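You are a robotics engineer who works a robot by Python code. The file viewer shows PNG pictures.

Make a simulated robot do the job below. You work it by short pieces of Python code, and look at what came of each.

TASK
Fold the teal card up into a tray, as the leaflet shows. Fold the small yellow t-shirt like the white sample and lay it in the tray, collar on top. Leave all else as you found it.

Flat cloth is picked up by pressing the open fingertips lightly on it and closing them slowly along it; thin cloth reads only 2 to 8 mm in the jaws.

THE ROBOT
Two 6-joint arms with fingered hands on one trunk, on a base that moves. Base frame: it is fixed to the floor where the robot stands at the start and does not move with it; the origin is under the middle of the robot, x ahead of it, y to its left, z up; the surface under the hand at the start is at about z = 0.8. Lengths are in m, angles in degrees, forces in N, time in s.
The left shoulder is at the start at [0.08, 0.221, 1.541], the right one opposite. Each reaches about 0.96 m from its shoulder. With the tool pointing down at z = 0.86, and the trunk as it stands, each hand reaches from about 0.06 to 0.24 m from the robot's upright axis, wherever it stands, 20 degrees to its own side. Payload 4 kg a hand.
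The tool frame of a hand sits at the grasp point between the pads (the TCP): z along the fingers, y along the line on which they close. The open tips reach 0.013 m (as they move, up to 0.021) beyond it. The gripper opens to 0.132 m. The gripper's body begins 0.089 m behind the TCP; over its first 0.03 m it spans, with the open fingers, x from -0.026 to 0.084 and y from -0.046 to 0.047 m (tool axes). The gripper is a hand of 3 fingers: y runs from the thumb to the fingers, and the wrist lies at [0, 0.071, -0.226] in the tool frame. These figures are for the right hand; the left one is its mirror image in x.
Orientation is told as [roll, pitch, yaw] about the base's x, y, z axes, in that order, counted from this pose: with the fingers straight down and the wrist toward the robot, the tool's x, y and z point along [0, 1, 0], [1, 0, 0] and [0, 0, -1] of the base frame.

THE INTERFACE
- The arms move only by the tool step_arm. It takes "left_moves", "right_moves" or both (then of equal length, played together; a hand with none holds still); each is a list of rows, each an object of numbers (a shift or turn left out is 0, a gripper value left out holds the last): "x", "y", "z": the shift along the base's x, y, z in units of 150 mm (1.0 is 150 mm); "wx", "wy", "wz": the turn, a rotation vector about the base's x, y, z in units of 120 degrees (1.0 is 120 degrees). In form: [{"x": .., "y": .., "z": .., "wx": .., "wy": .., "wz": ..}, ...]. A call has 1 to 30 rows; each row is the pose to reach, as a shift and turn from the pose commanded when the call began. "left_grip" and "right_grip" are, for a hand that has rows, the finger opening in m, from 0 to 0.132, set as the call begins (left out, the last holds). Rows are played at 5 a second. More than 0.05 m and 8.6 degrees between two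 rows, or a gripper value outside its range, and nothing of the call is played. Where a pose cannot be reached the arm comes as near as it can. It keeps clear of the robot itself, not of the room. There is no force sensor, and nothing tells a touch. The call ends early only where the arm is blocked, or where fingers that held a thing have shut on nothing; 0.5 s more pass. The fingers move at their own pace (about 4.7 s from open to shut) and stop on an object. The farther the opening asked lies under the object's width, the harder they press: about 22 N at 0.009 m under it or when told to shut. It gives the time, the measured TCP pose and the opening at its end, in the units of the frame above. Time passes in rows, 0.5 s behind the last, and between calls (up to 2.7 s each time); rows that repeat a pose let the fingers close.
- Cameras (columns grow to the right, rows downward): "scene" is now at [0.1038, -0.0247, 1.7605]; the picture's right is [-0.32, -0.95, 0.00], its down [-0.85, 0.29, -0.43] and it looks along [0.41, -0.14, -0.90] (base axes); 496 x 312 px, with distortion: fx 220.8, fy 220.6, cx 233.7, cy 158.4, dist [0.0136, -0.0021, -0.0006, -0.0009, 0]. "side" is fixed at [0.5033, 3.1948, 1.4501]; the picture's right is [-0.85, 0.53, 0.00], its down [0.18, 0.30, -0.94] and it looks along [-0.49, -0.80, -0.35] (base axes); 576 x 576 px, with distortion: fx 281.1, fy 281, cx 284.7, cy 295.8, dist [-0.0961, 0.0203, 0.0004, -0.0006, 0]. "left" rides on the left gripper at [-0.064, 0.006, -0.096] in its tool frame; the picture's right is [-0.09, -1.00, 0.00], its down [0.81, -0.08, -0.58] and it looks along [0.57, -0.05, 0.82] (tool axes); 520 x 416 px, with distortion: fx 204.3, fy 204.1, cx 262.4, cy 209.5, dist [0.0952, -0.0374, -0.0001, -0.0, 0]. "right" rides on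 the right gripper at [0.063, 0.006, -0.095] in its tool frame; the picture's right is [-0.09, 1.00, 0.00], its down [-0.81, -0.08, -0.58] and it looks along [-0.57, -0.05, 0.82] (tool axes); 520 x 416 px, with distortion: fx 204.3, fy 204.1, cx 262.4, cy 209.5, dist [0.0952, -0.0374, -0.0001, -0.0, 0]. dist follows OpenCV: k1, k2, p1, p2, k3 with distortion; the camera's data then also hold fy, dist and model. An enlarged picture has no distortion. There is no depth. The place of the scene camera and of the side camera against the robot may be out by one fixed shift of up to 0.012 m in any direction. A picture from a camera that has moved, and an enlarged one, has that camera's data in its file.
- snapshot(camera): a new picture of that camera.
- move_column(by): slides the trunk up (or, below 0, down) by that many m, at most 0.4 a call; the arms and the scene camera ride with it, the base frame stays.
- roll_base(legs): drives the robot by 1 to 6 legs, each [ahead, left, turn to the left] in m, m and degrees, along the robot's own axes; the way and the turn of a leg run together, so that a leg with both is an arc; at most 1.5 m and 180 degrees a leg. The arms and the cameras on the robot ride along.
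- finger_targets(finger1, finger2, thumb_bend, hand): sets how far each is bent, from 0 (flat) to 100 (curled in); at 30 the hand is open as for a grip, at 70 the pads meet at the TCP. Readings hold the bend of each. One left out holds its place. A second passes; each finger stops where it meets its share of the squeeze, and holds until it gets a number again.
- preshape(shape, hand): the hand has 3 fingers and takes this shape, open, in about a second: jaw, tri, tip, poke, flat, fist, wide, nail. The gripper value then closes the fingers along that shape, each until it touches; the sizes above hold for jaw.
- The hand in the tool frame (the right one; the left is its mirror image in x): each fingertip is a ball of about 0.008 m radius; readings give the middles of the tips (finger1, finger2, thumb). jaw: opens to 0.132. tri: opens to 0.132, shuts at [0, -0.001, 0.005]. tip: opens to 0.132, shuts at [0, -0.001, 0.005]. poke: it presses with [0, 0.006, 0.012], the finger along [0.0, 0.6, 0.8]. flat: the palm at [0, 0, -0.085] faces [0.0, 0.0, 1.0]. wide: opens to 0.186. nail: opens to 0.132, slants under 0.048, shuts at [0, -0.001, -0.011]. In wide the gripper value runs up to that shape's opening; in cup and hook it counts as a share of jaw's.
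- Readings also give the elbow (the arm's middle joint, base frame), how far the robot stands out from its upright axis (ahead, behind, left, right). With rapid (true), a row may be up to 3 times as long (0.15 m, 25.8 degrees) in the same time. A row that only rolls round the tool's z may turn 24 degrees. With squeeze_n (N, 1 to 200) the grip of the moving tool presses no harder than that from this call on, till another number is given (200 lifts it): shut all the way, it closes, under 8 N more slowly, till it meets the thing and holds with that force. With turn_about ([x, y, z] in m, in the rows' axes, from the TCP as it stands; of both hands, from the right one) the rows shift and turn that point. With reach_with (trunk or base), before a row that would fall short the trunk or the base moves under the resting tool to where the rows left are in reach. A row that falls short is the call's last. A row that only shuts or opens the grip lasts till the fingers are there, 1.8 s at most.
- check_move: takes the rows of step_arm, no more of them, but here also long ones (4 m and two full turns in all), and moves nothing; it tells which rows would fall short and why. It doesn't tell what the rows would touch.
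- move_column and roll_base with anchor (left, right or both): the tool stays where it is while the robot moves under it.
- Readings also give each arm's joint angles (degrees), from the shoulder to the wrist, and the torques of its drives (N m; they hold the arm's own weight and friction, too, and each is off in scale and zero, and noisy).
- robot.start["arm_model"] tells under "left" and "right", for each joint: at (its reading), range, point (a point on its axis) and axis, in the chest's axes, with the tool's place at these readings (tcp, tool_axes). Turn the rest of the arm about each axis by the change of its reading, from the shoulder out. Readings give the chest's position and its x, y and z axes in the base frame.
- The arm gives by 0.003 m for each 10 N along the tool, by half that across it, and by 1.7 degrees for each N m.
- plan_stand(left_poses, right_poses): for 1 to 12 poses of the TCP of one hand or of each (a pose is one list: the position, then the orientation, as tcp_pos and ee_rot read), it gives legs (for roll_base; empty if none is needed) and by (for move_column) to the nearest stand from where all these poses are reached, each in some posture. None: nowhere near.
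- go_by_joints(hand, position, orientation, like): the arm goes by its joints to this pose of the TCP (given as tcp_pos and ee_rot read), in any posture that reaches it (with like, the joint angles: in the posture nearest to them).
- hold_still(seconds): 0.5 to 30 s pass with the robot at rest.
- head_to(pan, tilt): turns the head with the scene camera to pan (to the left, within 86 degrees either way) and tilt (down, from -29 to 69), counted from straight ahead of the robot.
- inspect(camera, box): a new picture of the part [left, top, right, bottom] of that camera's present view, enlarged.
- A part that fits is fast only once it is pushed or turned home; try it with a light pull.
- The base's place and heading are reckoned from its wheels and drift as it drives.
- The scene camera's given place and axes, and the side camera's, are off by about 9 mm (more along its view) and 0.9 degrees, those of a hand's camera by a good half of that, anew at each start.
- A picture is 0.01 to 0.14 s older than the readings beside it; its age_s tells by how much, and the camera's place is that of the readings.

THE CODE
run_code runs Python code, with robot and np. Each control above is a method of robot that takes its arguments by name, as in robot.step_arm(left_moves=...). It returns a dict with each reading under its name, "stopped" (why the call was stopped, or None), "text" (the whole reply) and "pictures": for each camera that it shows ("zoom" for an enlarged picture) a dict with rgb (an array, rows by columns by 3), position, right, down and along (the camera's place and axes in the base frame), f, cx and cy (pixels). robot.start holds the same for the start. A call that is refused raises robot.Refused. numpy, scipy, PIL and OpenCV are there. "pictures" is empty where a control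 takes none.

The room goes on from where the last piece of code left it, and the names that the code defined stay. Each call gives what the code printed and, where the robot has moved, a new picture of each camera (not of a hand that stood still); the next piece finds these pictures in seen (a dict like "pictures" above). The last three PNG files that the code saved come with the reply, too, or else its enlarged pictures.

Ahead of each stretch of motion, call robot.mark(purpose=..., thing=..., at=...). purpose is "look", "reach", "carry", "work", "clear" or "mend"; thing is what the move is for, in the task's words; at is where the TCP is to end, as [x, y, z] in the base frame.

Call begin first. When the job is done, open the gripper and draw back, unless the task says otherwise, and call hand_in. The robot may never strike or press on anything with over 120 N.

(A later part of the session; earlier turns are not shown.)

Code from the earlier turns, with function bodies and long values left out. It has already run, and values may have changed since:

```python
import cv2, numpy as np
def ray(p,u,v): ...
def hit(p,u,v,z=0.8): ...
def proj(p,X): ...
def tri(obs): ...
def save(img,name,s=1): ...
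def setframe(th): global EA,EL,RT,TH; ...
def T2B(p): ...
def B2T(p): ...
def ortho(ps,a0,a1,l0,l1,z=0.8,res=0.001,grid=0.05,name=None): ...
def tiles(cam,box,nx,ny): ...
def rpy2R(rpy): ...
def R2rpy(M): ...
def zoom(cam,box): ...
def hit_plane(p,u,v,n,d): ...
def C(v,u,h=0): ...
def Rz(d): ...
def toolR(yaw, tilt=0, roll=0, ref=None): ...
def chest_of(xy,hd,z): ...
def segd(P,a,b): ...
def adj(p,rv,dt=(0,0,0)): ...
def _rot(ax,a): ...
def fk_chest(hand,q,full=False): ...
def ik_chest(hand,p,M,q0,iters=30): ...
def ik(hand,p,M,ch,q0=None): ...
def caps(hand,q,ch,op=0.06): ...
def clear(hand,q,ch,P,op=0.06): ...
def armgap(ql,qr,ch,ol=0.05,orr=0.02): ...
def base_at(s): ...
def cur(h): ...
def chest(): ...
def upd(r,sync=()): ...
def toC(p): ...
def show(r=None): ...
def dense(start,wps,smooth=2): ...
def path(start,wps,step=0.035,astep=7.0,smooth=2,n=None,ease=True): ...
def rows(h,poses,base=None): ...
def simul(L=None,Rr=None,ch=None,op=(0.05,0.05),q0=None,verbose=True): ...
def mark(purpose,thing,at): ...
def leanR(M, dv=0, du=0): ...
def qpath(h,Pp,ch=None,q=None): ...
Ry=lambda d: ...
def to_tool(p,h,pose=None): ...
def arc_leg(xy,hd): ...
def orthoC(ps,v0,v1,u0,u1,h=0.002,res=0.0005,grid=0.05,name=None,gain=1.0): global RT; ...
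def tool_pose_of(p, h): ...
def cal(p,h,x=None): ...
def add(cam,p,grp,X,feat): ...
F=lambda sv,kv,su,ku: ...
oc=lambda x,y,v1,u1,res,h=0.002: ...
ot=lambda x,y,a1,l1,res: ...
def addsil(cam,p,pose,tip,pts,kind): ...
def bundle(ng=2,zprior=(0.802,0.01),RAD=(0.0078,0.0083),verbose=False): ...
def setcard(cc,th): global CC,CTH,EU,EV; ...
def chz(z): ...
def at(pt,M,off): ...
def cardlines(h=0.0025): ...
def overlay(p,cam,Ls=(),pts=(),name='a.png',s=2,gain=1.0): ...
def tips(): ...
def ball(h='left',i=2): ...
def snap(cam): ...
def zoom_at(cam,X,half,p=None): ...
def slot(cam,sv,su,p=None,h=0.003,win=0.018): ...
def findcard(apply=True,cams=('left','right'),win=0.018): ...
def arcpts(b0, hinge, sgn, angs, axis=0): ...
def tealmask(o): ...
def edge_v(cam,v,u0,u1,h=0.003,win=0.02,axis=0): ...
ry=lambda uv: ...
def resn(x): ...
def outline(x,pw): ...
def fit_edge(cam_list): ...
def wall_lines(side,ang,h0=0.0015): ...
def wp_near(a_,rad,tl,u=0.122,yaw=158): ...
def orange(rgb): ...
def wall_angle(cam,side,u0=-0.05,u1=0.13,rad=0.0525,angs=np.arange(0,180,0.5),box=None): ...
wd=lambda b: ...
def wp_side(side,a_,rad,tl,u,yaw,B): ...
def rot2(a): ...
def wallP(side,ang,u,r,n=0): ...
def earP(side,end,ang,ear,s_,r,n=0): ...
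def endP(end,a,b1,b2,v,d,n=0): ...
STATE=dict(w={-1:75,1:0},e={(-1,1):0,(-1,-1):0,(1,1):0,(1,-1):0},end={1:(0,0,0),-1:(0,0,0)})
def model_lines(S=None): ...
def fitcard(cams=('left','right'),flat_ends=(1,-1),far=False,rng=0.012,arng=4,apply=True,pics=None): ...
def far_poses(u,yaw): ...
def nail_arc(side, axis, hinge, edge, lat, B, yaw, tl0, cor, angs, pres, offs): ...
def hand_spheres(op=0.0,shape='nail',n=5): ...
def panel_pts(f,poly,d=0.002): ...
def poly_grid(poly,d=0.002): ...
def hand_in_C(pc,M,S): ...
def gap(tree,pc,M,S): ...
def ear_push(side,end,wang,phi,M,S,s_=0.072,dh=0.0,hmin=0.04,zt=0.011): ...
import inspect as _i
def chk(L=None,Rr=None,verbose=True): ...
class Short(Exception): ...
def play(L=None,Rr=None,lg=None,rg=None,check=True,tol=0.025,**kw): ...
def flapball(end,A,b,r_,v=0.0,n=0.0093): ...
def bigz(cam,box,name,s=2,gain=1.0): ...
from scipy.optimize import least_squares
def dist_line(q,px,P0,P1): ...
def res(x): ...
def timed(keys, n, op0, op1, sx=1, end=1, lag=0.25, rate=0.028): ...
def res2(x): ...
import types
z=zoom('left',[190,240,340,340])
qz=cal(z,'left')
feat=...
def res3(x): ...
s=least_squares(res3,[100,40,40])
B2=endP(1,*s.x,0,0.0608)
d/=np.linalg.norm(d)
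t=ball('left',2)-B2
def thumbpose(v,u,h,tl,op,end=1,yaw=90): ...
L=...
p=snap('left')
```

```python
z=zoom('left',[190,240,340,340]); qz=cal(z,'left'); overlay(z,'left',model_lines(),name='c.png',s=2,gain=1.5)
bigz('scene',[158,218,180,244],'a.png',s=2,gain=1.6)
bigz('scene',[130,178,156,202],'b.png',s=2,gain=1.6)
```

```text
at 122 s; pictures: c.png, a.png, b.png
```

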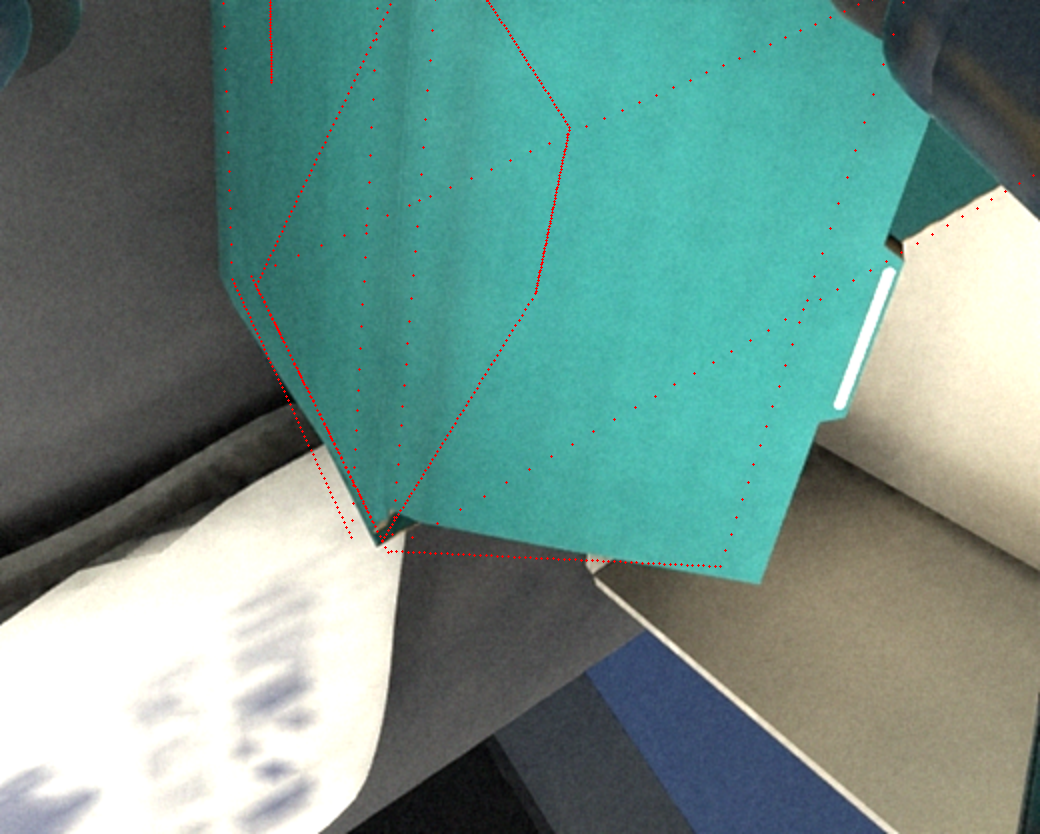

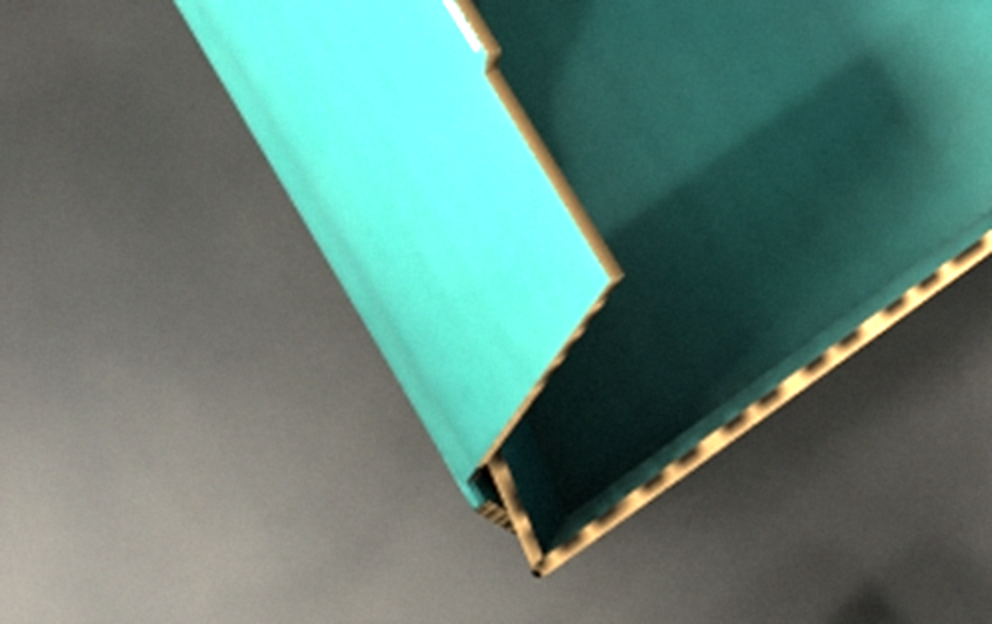

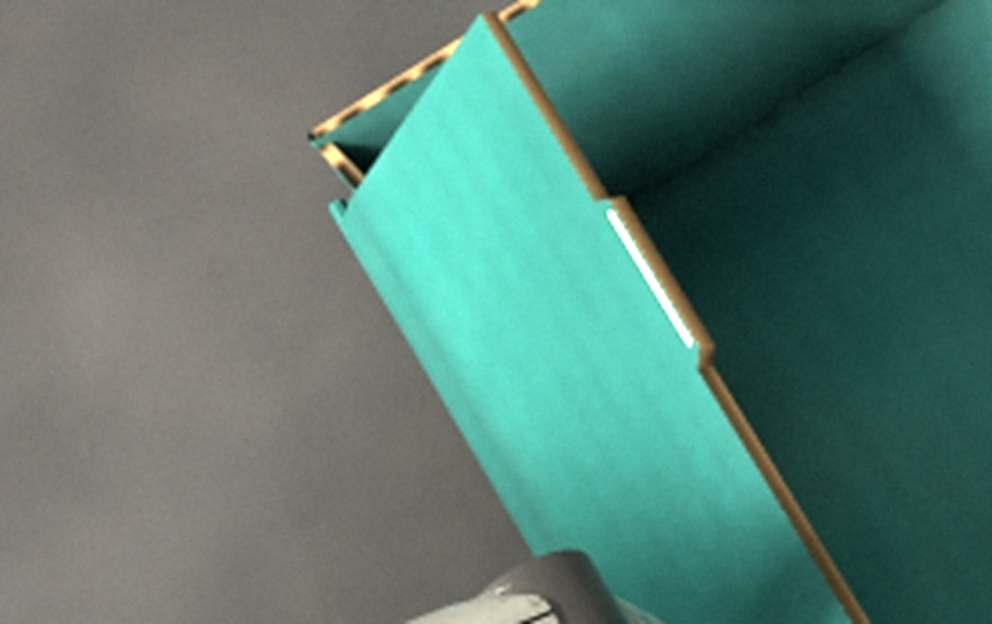

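```python
feat=[((-0.1308,0.1101),(761,583)),((-0.1335,0.0608),(420,523)),((-0.0911,0.1101),(820,424)),((-0.0546,0.1101),(885,243)),((-0.137,0.0535),(376,522))]
def res4(x):
    return np.concatenate([proj(qz,C(*endP(1,x[0],x[1]/2,x[1]/2,v+x[2],d,-0.00125)))[0]-(np.array(px)/2-.5) for (v,d),px in feat])
s=least_squares(res4,[88,50,0]); print(s.x.round(4),res4(s.x).round(1))
STATE['end'][1]=(s.x[0],s.x[1]/2,s.x[1]/2); xx=STATE['end'][1]
B2=endP(1,*xx,0,0.0608); d=endP(1,*xx,0,0.1101)-B2; d/=np.linalg.norm(d); t=ball('left',2)-B2; t[0]=0; print('B2',B2,'r',t@d,'n',np.linalg.norm(t-(t@d)*d))
```

```text
[90.7554 46.1543  0.0025] [-1.5  1.4  2.1  3.3 -2.3  0.5 -1.5 -2.1  2.8 -4. ]
B2 [0.     0.1408 0.0614] r 0.025291013345362358 n 0.009504698166841892
at 122 s; pictures: none, as the robot has not moved
```

```python
L=[thumbpose(0.008,0.124,0.088,32,0.040),thumbpose(0.008,0.118,0.091,31,0.044),thumbpose(0.008,0.113,0.092,31,0.044)]
mark('work','left inner wall of the teal card',L[-1][0])
r=play(L,lg=0.044); tips(); print(ball('left',0),ball('left',1),ball('left',2))
STATE['end'][1]=(88,30,30)
z=zoom('left',[190,240,340,340]); qz=cal(z,'left'); overlay(z,'left',model_lines(),name='c.png',s=2,gain=1.5)
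bigz('scene',[115,160,205,245],'a.png',gain=1.3)
```

```text
left C [0.0086 0.1418 0.0805] err mm [0.6 0.2 1. ] rot err 0.1 open 0.0445 bend [57.0, 57.0, 56.0] q [31.3, -3.7, 0.0, 74.9, 67.9, -95.5, 67.9]
right C [ 0.0071 -0.0678  0.0136] err mm [ 3.5 -3.   7.6] rot err 0.4 open 0.1318 bend [30.0, 30.0, 30.0] q [-23.1, 26.1, 0.0, 34.6, 39.4, -76.6, 59.7]
stopped None chest z 1.5602 t 123.3
tips L [[-0.0121, 0.0292, 0.0048], [0.0121, 0.0298, 0.0049], [-0.0003, -0.0329, 0.0042]] R [[0.0117, 0.0734, 0.0052], [-0.0119, 0.0742, 0.0044], [0.0002, -0.075, 0.0047]]
tq [0.29, 4.84, 1.25, 5.98, 1.2, -0.22, -0.07] [-1.22, 6.71, -0.37, -0.1, 0.3, 0.9, -0.4]
[0.0207 0.1644 0.0613] [-0.0035  0.1648  0.0609] [0.0089 0.1115 0.0939]
at 123 s; pictures: scene, left, side, c.png, a.png
```

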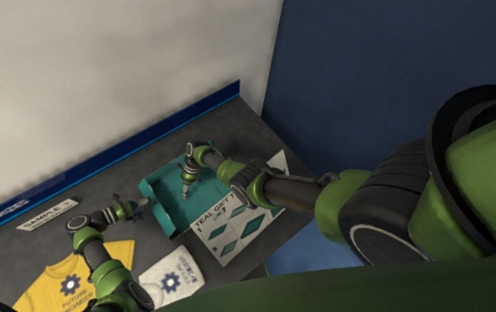

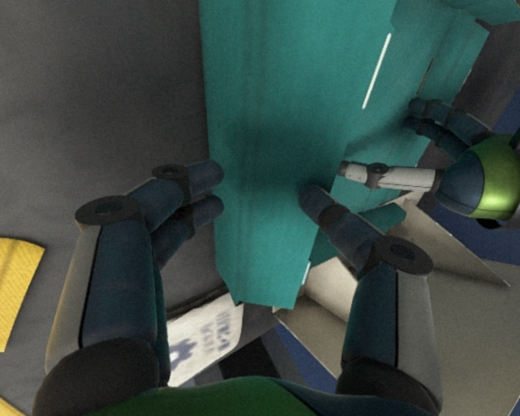

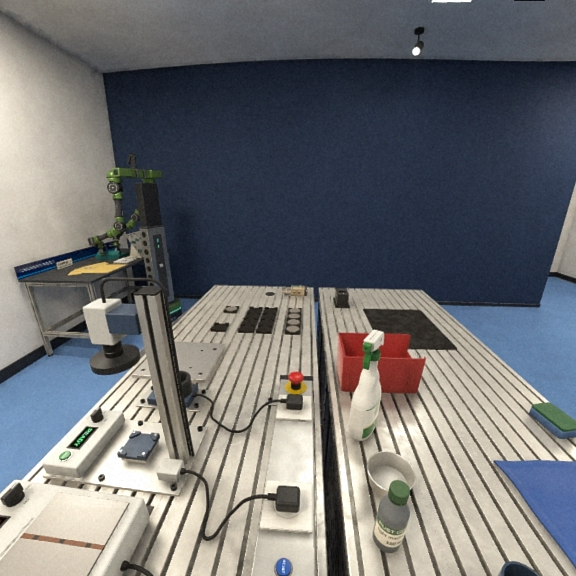

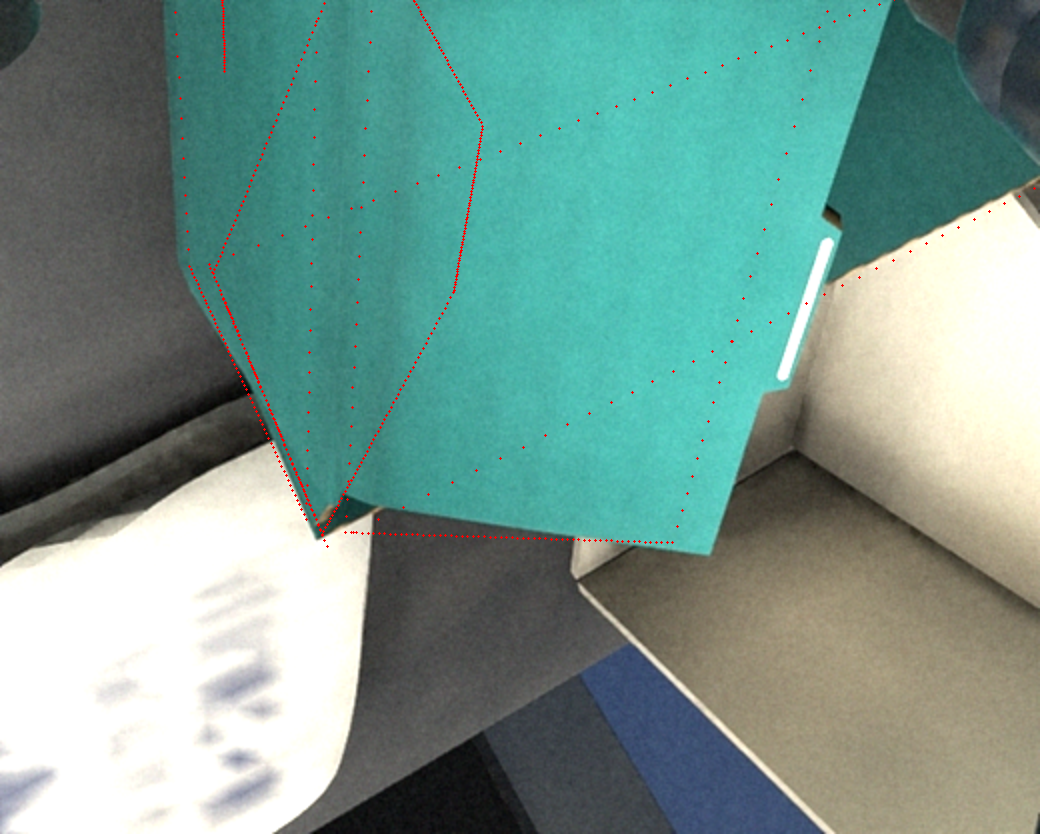

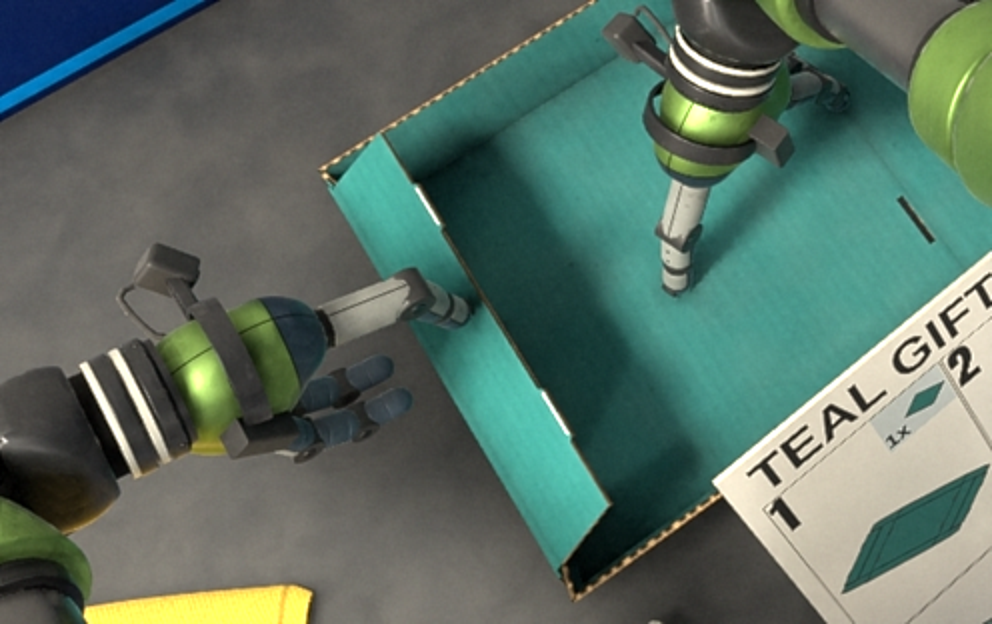

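```python
L=[thumbpose(0.008,*k,0.044) for k in [(0.117,0.089,34),(0.119,0.083,37),(0.117,0.076,38),(0.115,0.070,36),(0.114,0.065,33),(0.114,0.061,31)]]
mark('work','left inner wall of the teal card',L[-1][0])
r=play(L); tips(); print(ball('left',0),ball('left',1),ball('left',2))
STATE['end'][1]=(83,55,55)
z=zoom('left',[190,240,340,340]); qz=cal(z,'left'); overlay(z,'left',model_lines(),name='c.png',s=2,gain=1.5)
bigz('scene',[115,160,205,245],'a.png',gain=1.3)
```

```text
left C [0.009  0.1421 0.0526] err mm [ 1.  -0.5  4.1] rot err 1.0 open 0.0454 bend [57.0, 57.0, 55.0] q [31.8, -0.9, 0.0, 66.1, 68.0, -94.0, 62.2]
right C [ 0.0071 -0.0677  0.0134] err mm [ 3.5 -2.9  7.4] rot err 0.5 open 0.1306 bend [30.0, 30.0, 31.0] q [-23.1, 26.1, 0.0, 34.5, 39.5, -76.3, 59.6]
stopped None chest z 1.5602 t 125.2
tips L [[-0.0121, 0.0292, 0.0048], [0.0121, 0.0298, 0.0049], [-0.0003, -0.0329, 0.0042]] R [[0.0117, 0.0734, 0.0052], [-0.0119, 0.0742, 0.0044], [0.0002, -0.075, 0.0047]]
tq [0.88, 4.3, 0.18, 2.24, -1.28, 0.77, -0.14] [-0.88, 6.12, -0.31, 0.05, -0.01, 0.59, -0.19]
[0.0211 0.1644 0.0331] [-0.0031  0.1648  0.0326] [0.0093 0.112  0.0665]
at 125 s; pictures: scene, left, side, c.png, a.png
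```

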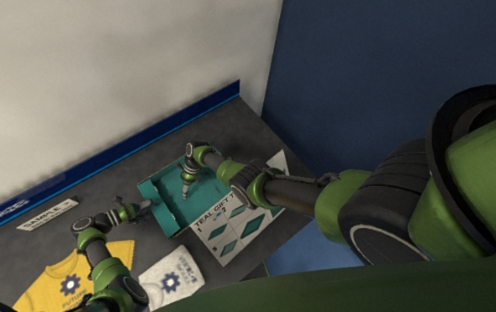

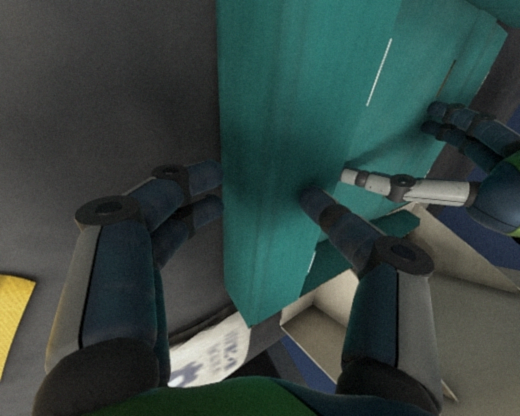

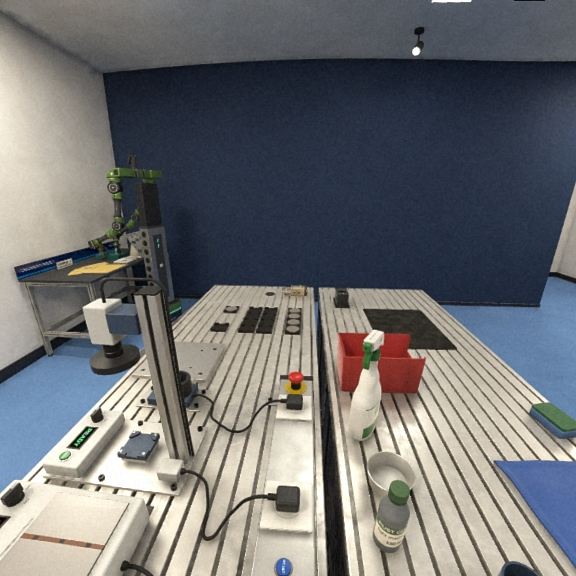

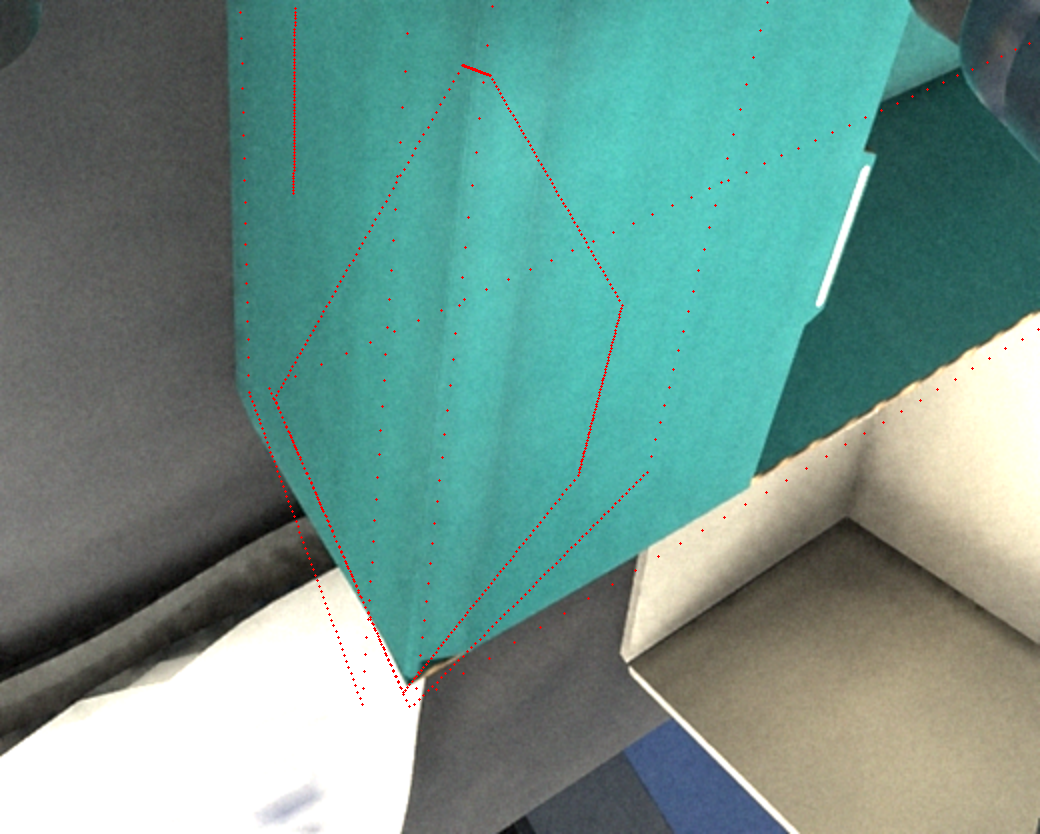

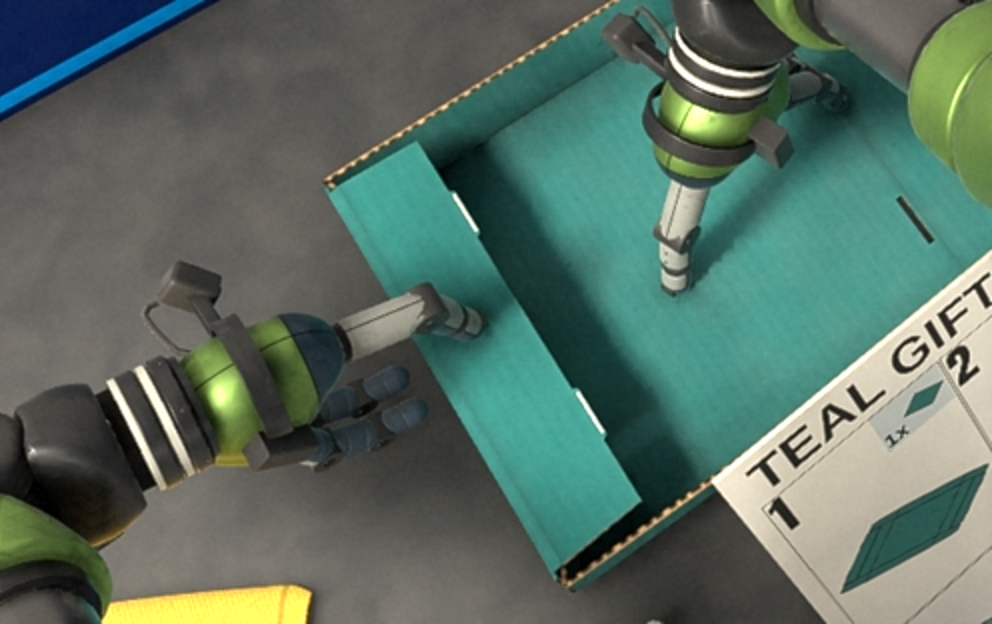

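```python
L=[thumbpose(0.008,*k) for k in [(0.1145,0.057,29,0.036),(0.115,0.052,26,0.031),(0.1155,0.047,23,0.028),(0.1165,0.043,20,0.028)]]
mark('work','left inner wall of the teal card',L[-1][0])
r=play(L,lg=0.028); tips(); print(ball('left',0),ball('left',1),ball('left',2))
STATE['end'][1]=(88,63,63); STATE['w'][1]=88; STATE['w'][-1]=88; STATE['e'][(1,1)]=90; STATE['e'][(-1,1)]=90
z=zoom('left',[190,240,340,340]); qz=cal(z,'left'); overlay(z,'left',model_lines(),name='c.png',s=2,gain=1.5)
bigz('scene',[115,160,205,245],'a.png',gain=1.3)
```

```text
left C [0.0092 0.1389 0.045 ] err mm [ 1.2 -0.6  6.1] rot err 1.1 open 0.0387 bend [62.0, 62.0, 56.0] q [25.5, -3.9, 0.0, 73.7, 60.5, -86.3, 68.8]
right C [ 0.007  -0.0675  0.0134] err mm [ 3.5 -2.7  7.4] rot err 0.5 open 0.1306 bend [30.0, 30.0, 31.0] q [-23.2, 26.3, 0.0, 34.2, 39.4, -76.3, 59.7]
stopped None chest z 1.5602 t 126.7
tips L [[-0.0122, 0.0223, 0.0036], [0.0118, 0.0225, 0.0036], [0.0002, -0.0292, 0.0032]] R [[0.0117, 0.0734, 0.0052], [-0.0119, 0.0742, 0.0044], [0.0002, -0.075, 0.0047]]
tq [0.27, 2.31, 0.49, 2.4, -1.39, 1.0, -0.13] [-0.29, 5.69, -0.32, 0.11, 0.12, 0.51, -0.2]
[0.0215 0.1584 0.0336] [-0.0025  0.1586  0.0335] [0.009  0.1105 0.0525]
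at 128 s; pictures: scene, left, side, c.png, a.png
```

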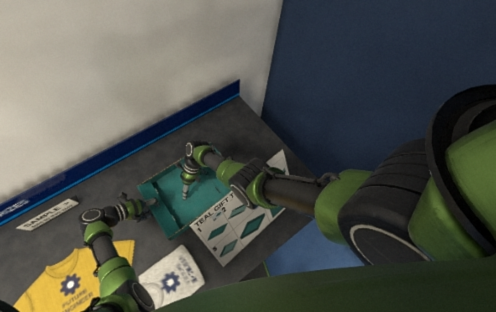

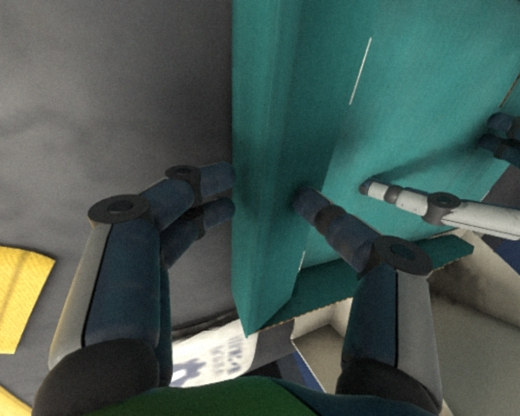

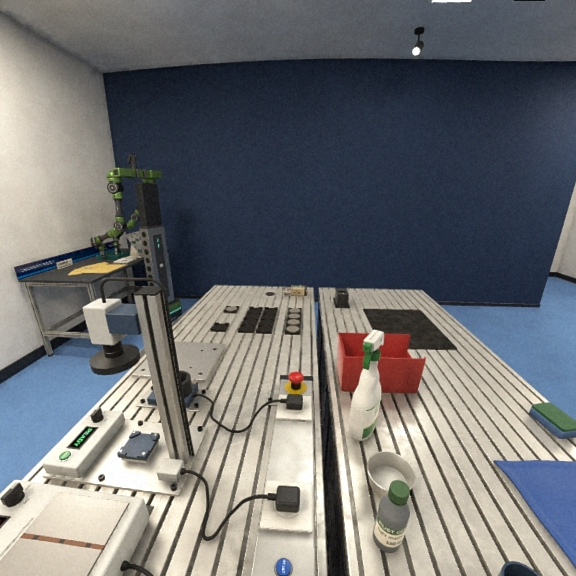

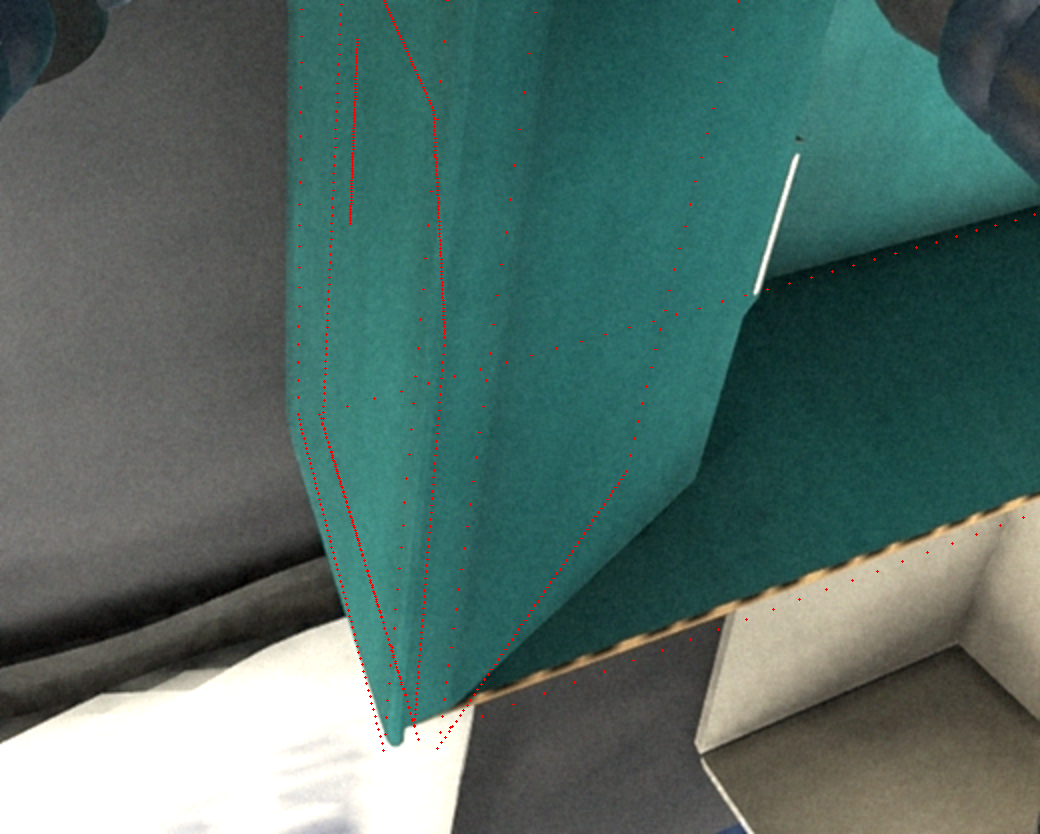

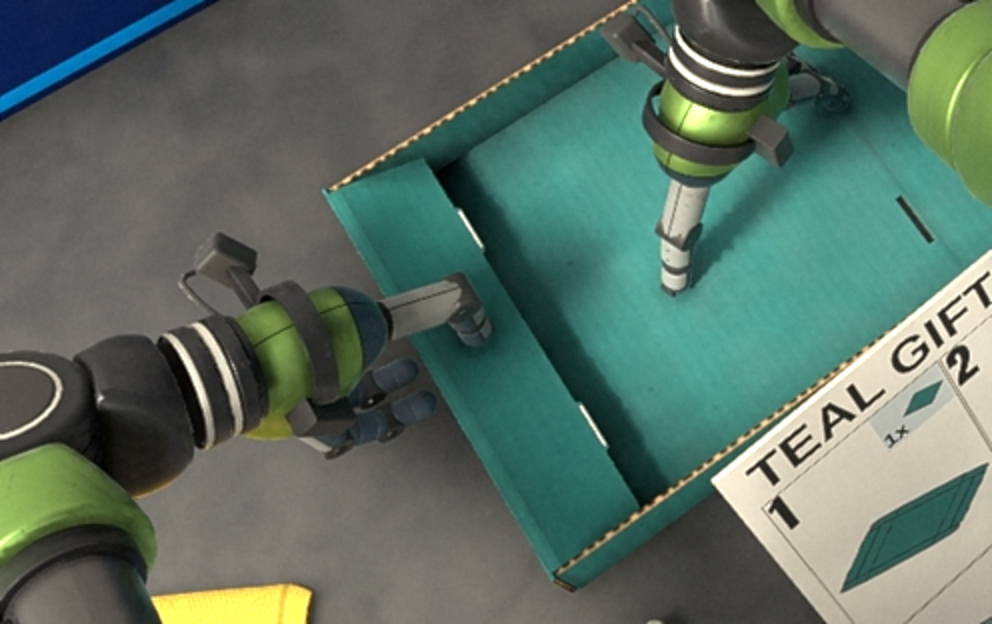

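```python
L=[(C(0.0085,u_,h_),toolR(90,t_)) for u_,h_,t_ in [(0.1375,0.033,17),(0.1365,0.028,13),(0.1365,0.0245,9),(0.137,0.0225,7)]]
mark('work','left inner wall of the teal card',L[-1][0])
r=play(L,lg=0.018); tips(); print(ball('left',0),ball('left',1),ball('left',2))
STATE['end'][1]=(90,77,77); STATE['w'][1]=90; STATE['w'][-1]=90
p=snap('left'); overlay(p,'left',model_lines(),name='b.png',gain=1.3)
bigz('scene',[115,160,205,245],'a.png',gain=1.3)
```

```text
left C [0.0126 0.1328 0.0417] err mm [ 4.1 -4.2 19.2] rot err 3.6 open 0.0445 bend [62.0, 62.0, 50.0] q [18.1, -5.1, 0.0, 78.4, 51.9, -79.2, 76.7]
right C [ 0.0067 -0.0678  0.014 ] err mm [ 3.1 -2.9  8. ] rot err 0.7 open 0.1318 bend [30.0, 30.0, 28.0] q [-23.1, 26.5, 0.0, 33.6, 39.7, -75.9, 59.2]
stopped None chest z 1.5603 t 131.1
tips L [[-0.0122, 0.0223, 0.0036], [0.0118, 0.0225, 0.0036], [-0.0005, -0.0357, 0.0017]] R [[0.0122, 0.0739, 0.0064], [-0.0119, 0.0742, 0.0044], [0.0002, -0.075, 0.0047]]
tq [2.53, -6.79, 1.07, -6.48, -6.9, 2.4, -0.38] [-0.33, 4.86, -0.33, -0.52, -0.2, -0.38, 0.15]
[0.0249 0.154  0.0342] [0.0009 0.1543 0.0339] [0.013  0.0974 0.0466]
at 133 s; pictures: scene, left, side, b.png, a.png
```

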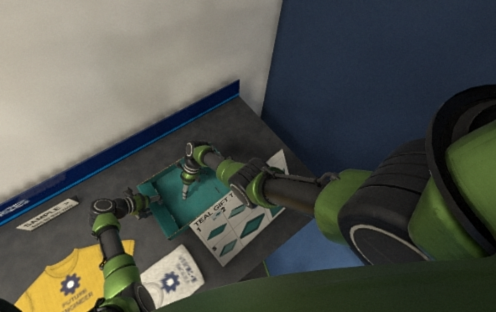

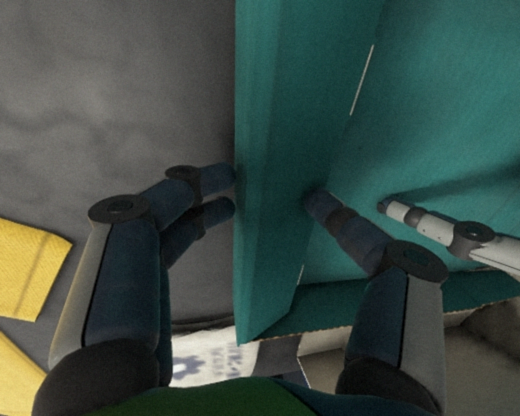

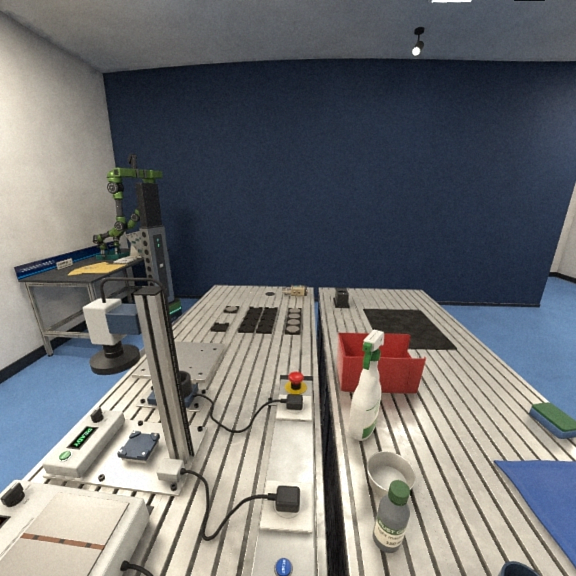

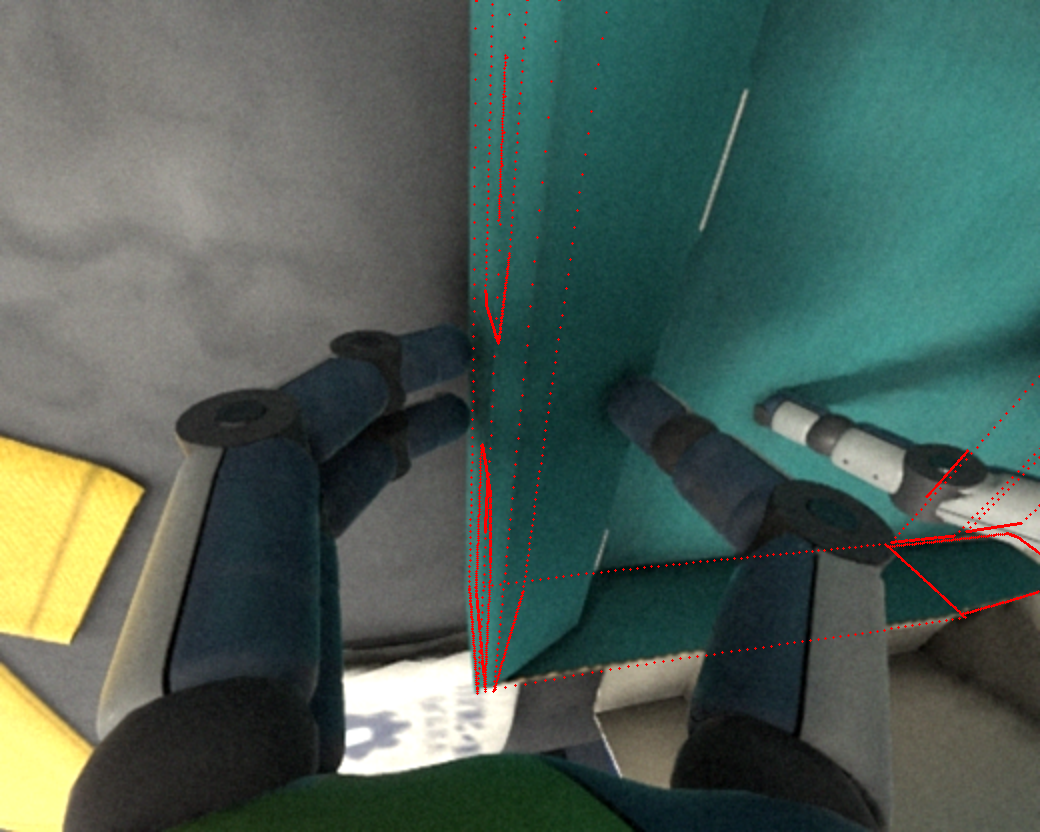

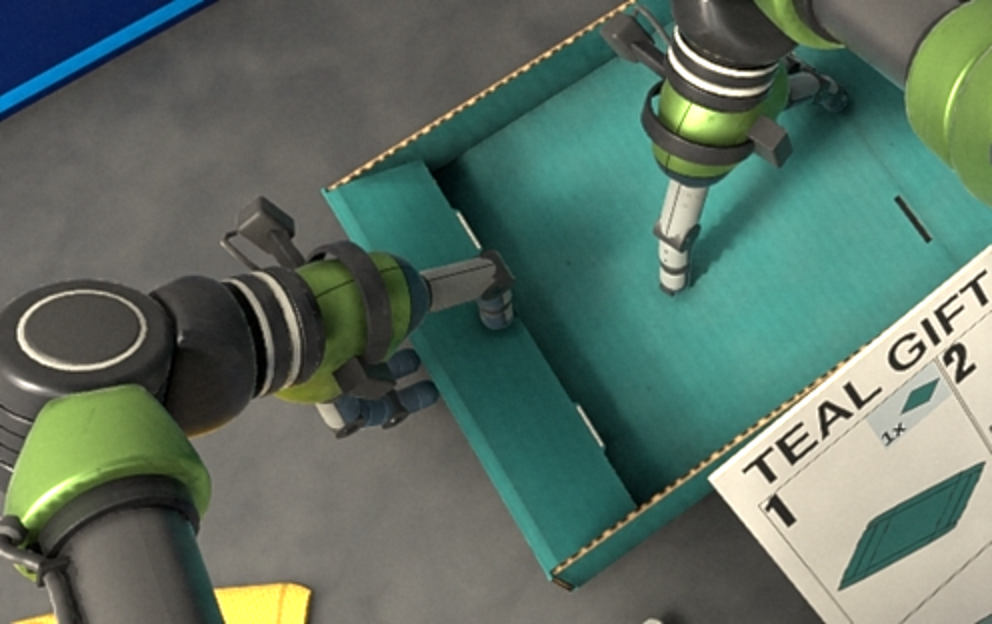

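```python
STATE['end'][1]=(90,60,60)
z=zoom('right',[0,170,100,330]); overlay(z,'right',[],name='a.png',s=2,gain=3.0)
overlay(z,'right',model_lines(),name='b.png',s=2,gain=3.0)
bigz('scene',[150,208,186,244],'c.png',s=2,gain=1.8)
```

```text
at 136 s; pictures: a.png, b.png, c.png
```

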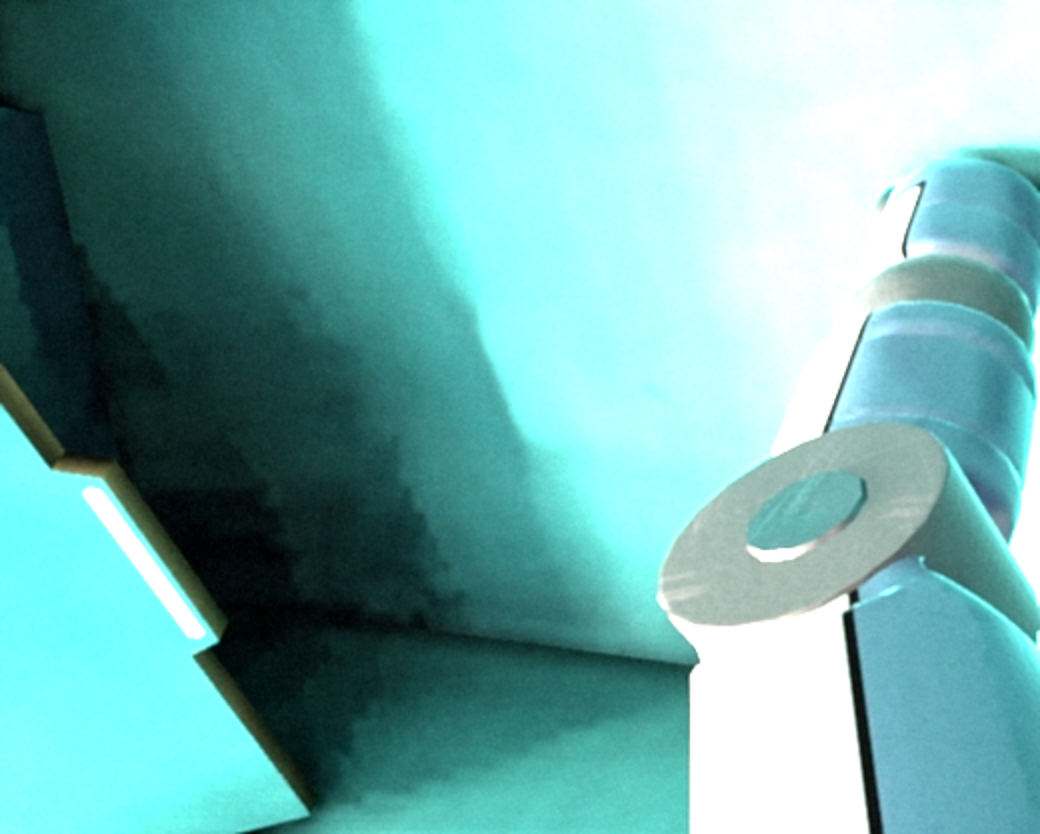

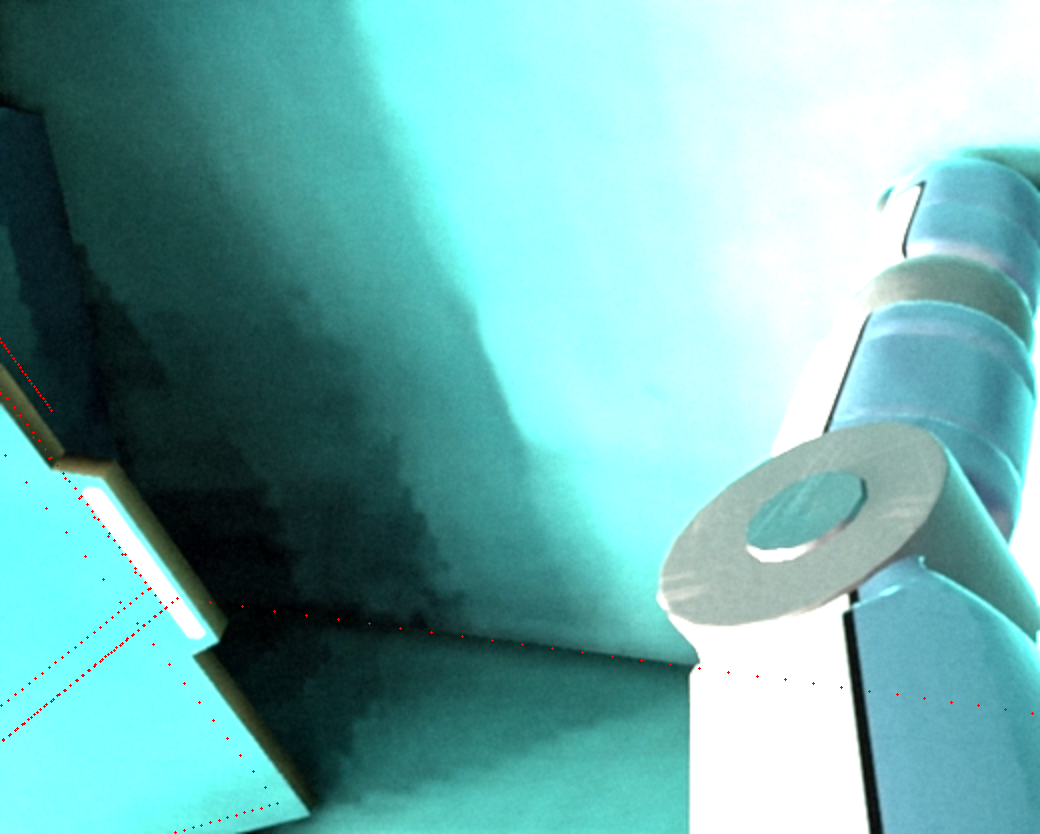

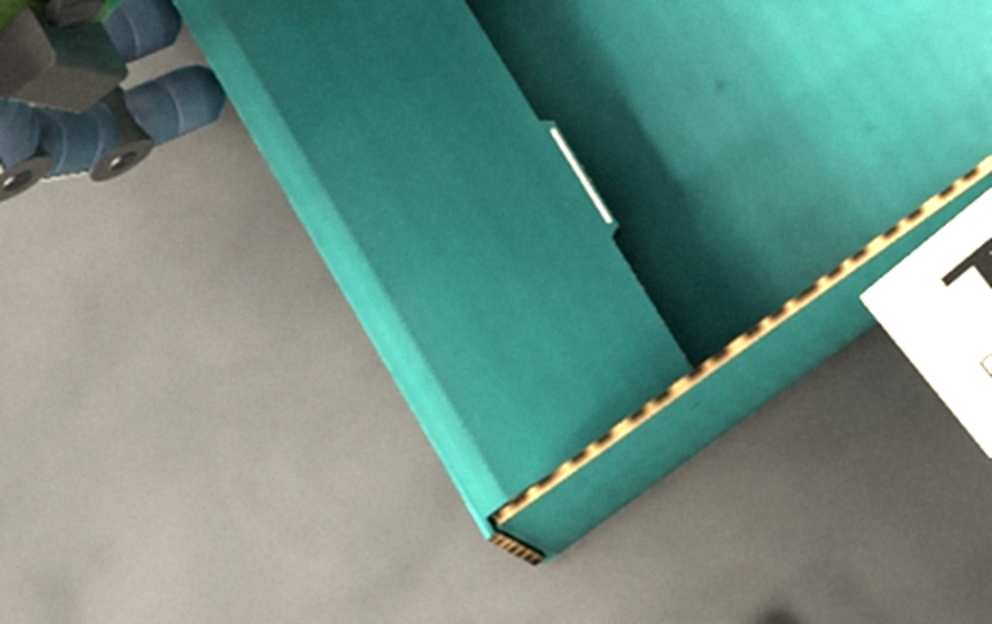

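```python
qz=cal(z,'right')
for px in [(42,112),(78,260),(112,440)]:
    for hh in (0.0025,0.005): 
        c=toC(hit(qz,px[0]/2-.5,px[1]/2-.5,0.8+hh)); print(c.round(4),'phi %.1f'%(90+np.degrees(np.arctan2(0.1395-c[1],c[0]+0.1385))))
feat=[((-0.1308,0.1101),(310,816)),((-0.0911,0.1101),(195,654)),((-0.0546,0.1101),(54,467))]
def res5(x): return np.concatenate([proj(qz,C(v,x[0],x[1]))[0]-(np.array(px)/2-.5) for (v,d),px in feat])
s=least_squares(res5,[0.095,0.035]); print(s.x,res5(s.x).round(1))
r=upd(robot.snapshot(camera='left')) if False else None
```

```text
[-0.0336  0.1133  0.0025] phi 104.0
[-0.0313  0.1098  0.005 ] phi 105.5
[-0.0584  0.12    0.0025] phi 103.6
[-0.0555  0.1164  0.005 ] phi 105.5
[-0.0958  0.1316  0.0025] phi 100.5
[-0.0921  0.1277  0.005 ] phi 104.2
[0.0901 0.0346] [ 2.  -1.1  0.5  1.8 -1.8 -1.1]
at 136 s; pictures: none, as the robot has not moved
```

```python
L=[thumbpose(*k,0.038) for k in [(0.011,0.104,0.040,10),(0.011,0.104,0.049,13),(0.010,0.110,0.050,15),(0.010,0.116,0.049,17),(0.010,0.120,0.048,18)]]
mark('mend','left inner wall of the teal card',L[-1][0])
r=play(L,lg=0.038); tips(); print(ball('left',0),ball('left',1),ball('left',2))
STATE['end'][1]=(72,63,63)
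z=zoom('right',[0,170,100,330]); overlay(z,'right',model_lines(),name='b.png',s=2,gain=3.0)
p=snap('left'); overlay(p,'left',model_lines(),name='c.png',gain=1.3)
bigz('scene',[115,160,205,245],'a.png',gain=1.3)
```

```text
left C [0.0104 0.1451 0.0459] err mm [ 0.4 -2.8  2.7] rot err 0.5 open 0.0429 bend [59.0, 59.0, 56.0] q [25.2, -4.4, 0.0, 75.6, 58.1, -85.9, 70.3]
right C [ 0.0071 -0.0674  0.0137] err mm [ 3.5 -2.5  7.7] rot err 0.4 open 0.1318 bend [30.0, 30.0, 30.0] q [-23.2, 26.0, 0.0, 34.8, 39.5, -76.4, 60.0]
stopped None chest z 1.5602 t 138.4
tips L [[-0.0123, 0.027, 0.0051], [0.0121, 0.0267, 0.0052], [0.0, -0.0349, 0.0049]] R [[0.0123, 0.0744, 0.0055], [-0.0119, 0.0742, 0.0044], [0.0009, -0.0759, 0.0042]]
tq [2.36, 4.28, 1.23, 3.62, -1.47, 0.48, 0.02] [0.79, 6.15, -0.37, 0.23, -0.45, 0.93, -0.28]
[0.0228 0.1691 0.0325] [-0.0016  0.1688  0.0325] [0.0104 0.1105 0.0523]
at 138 s; pictures: scene, left, side, b.png, c.png, a.png
```

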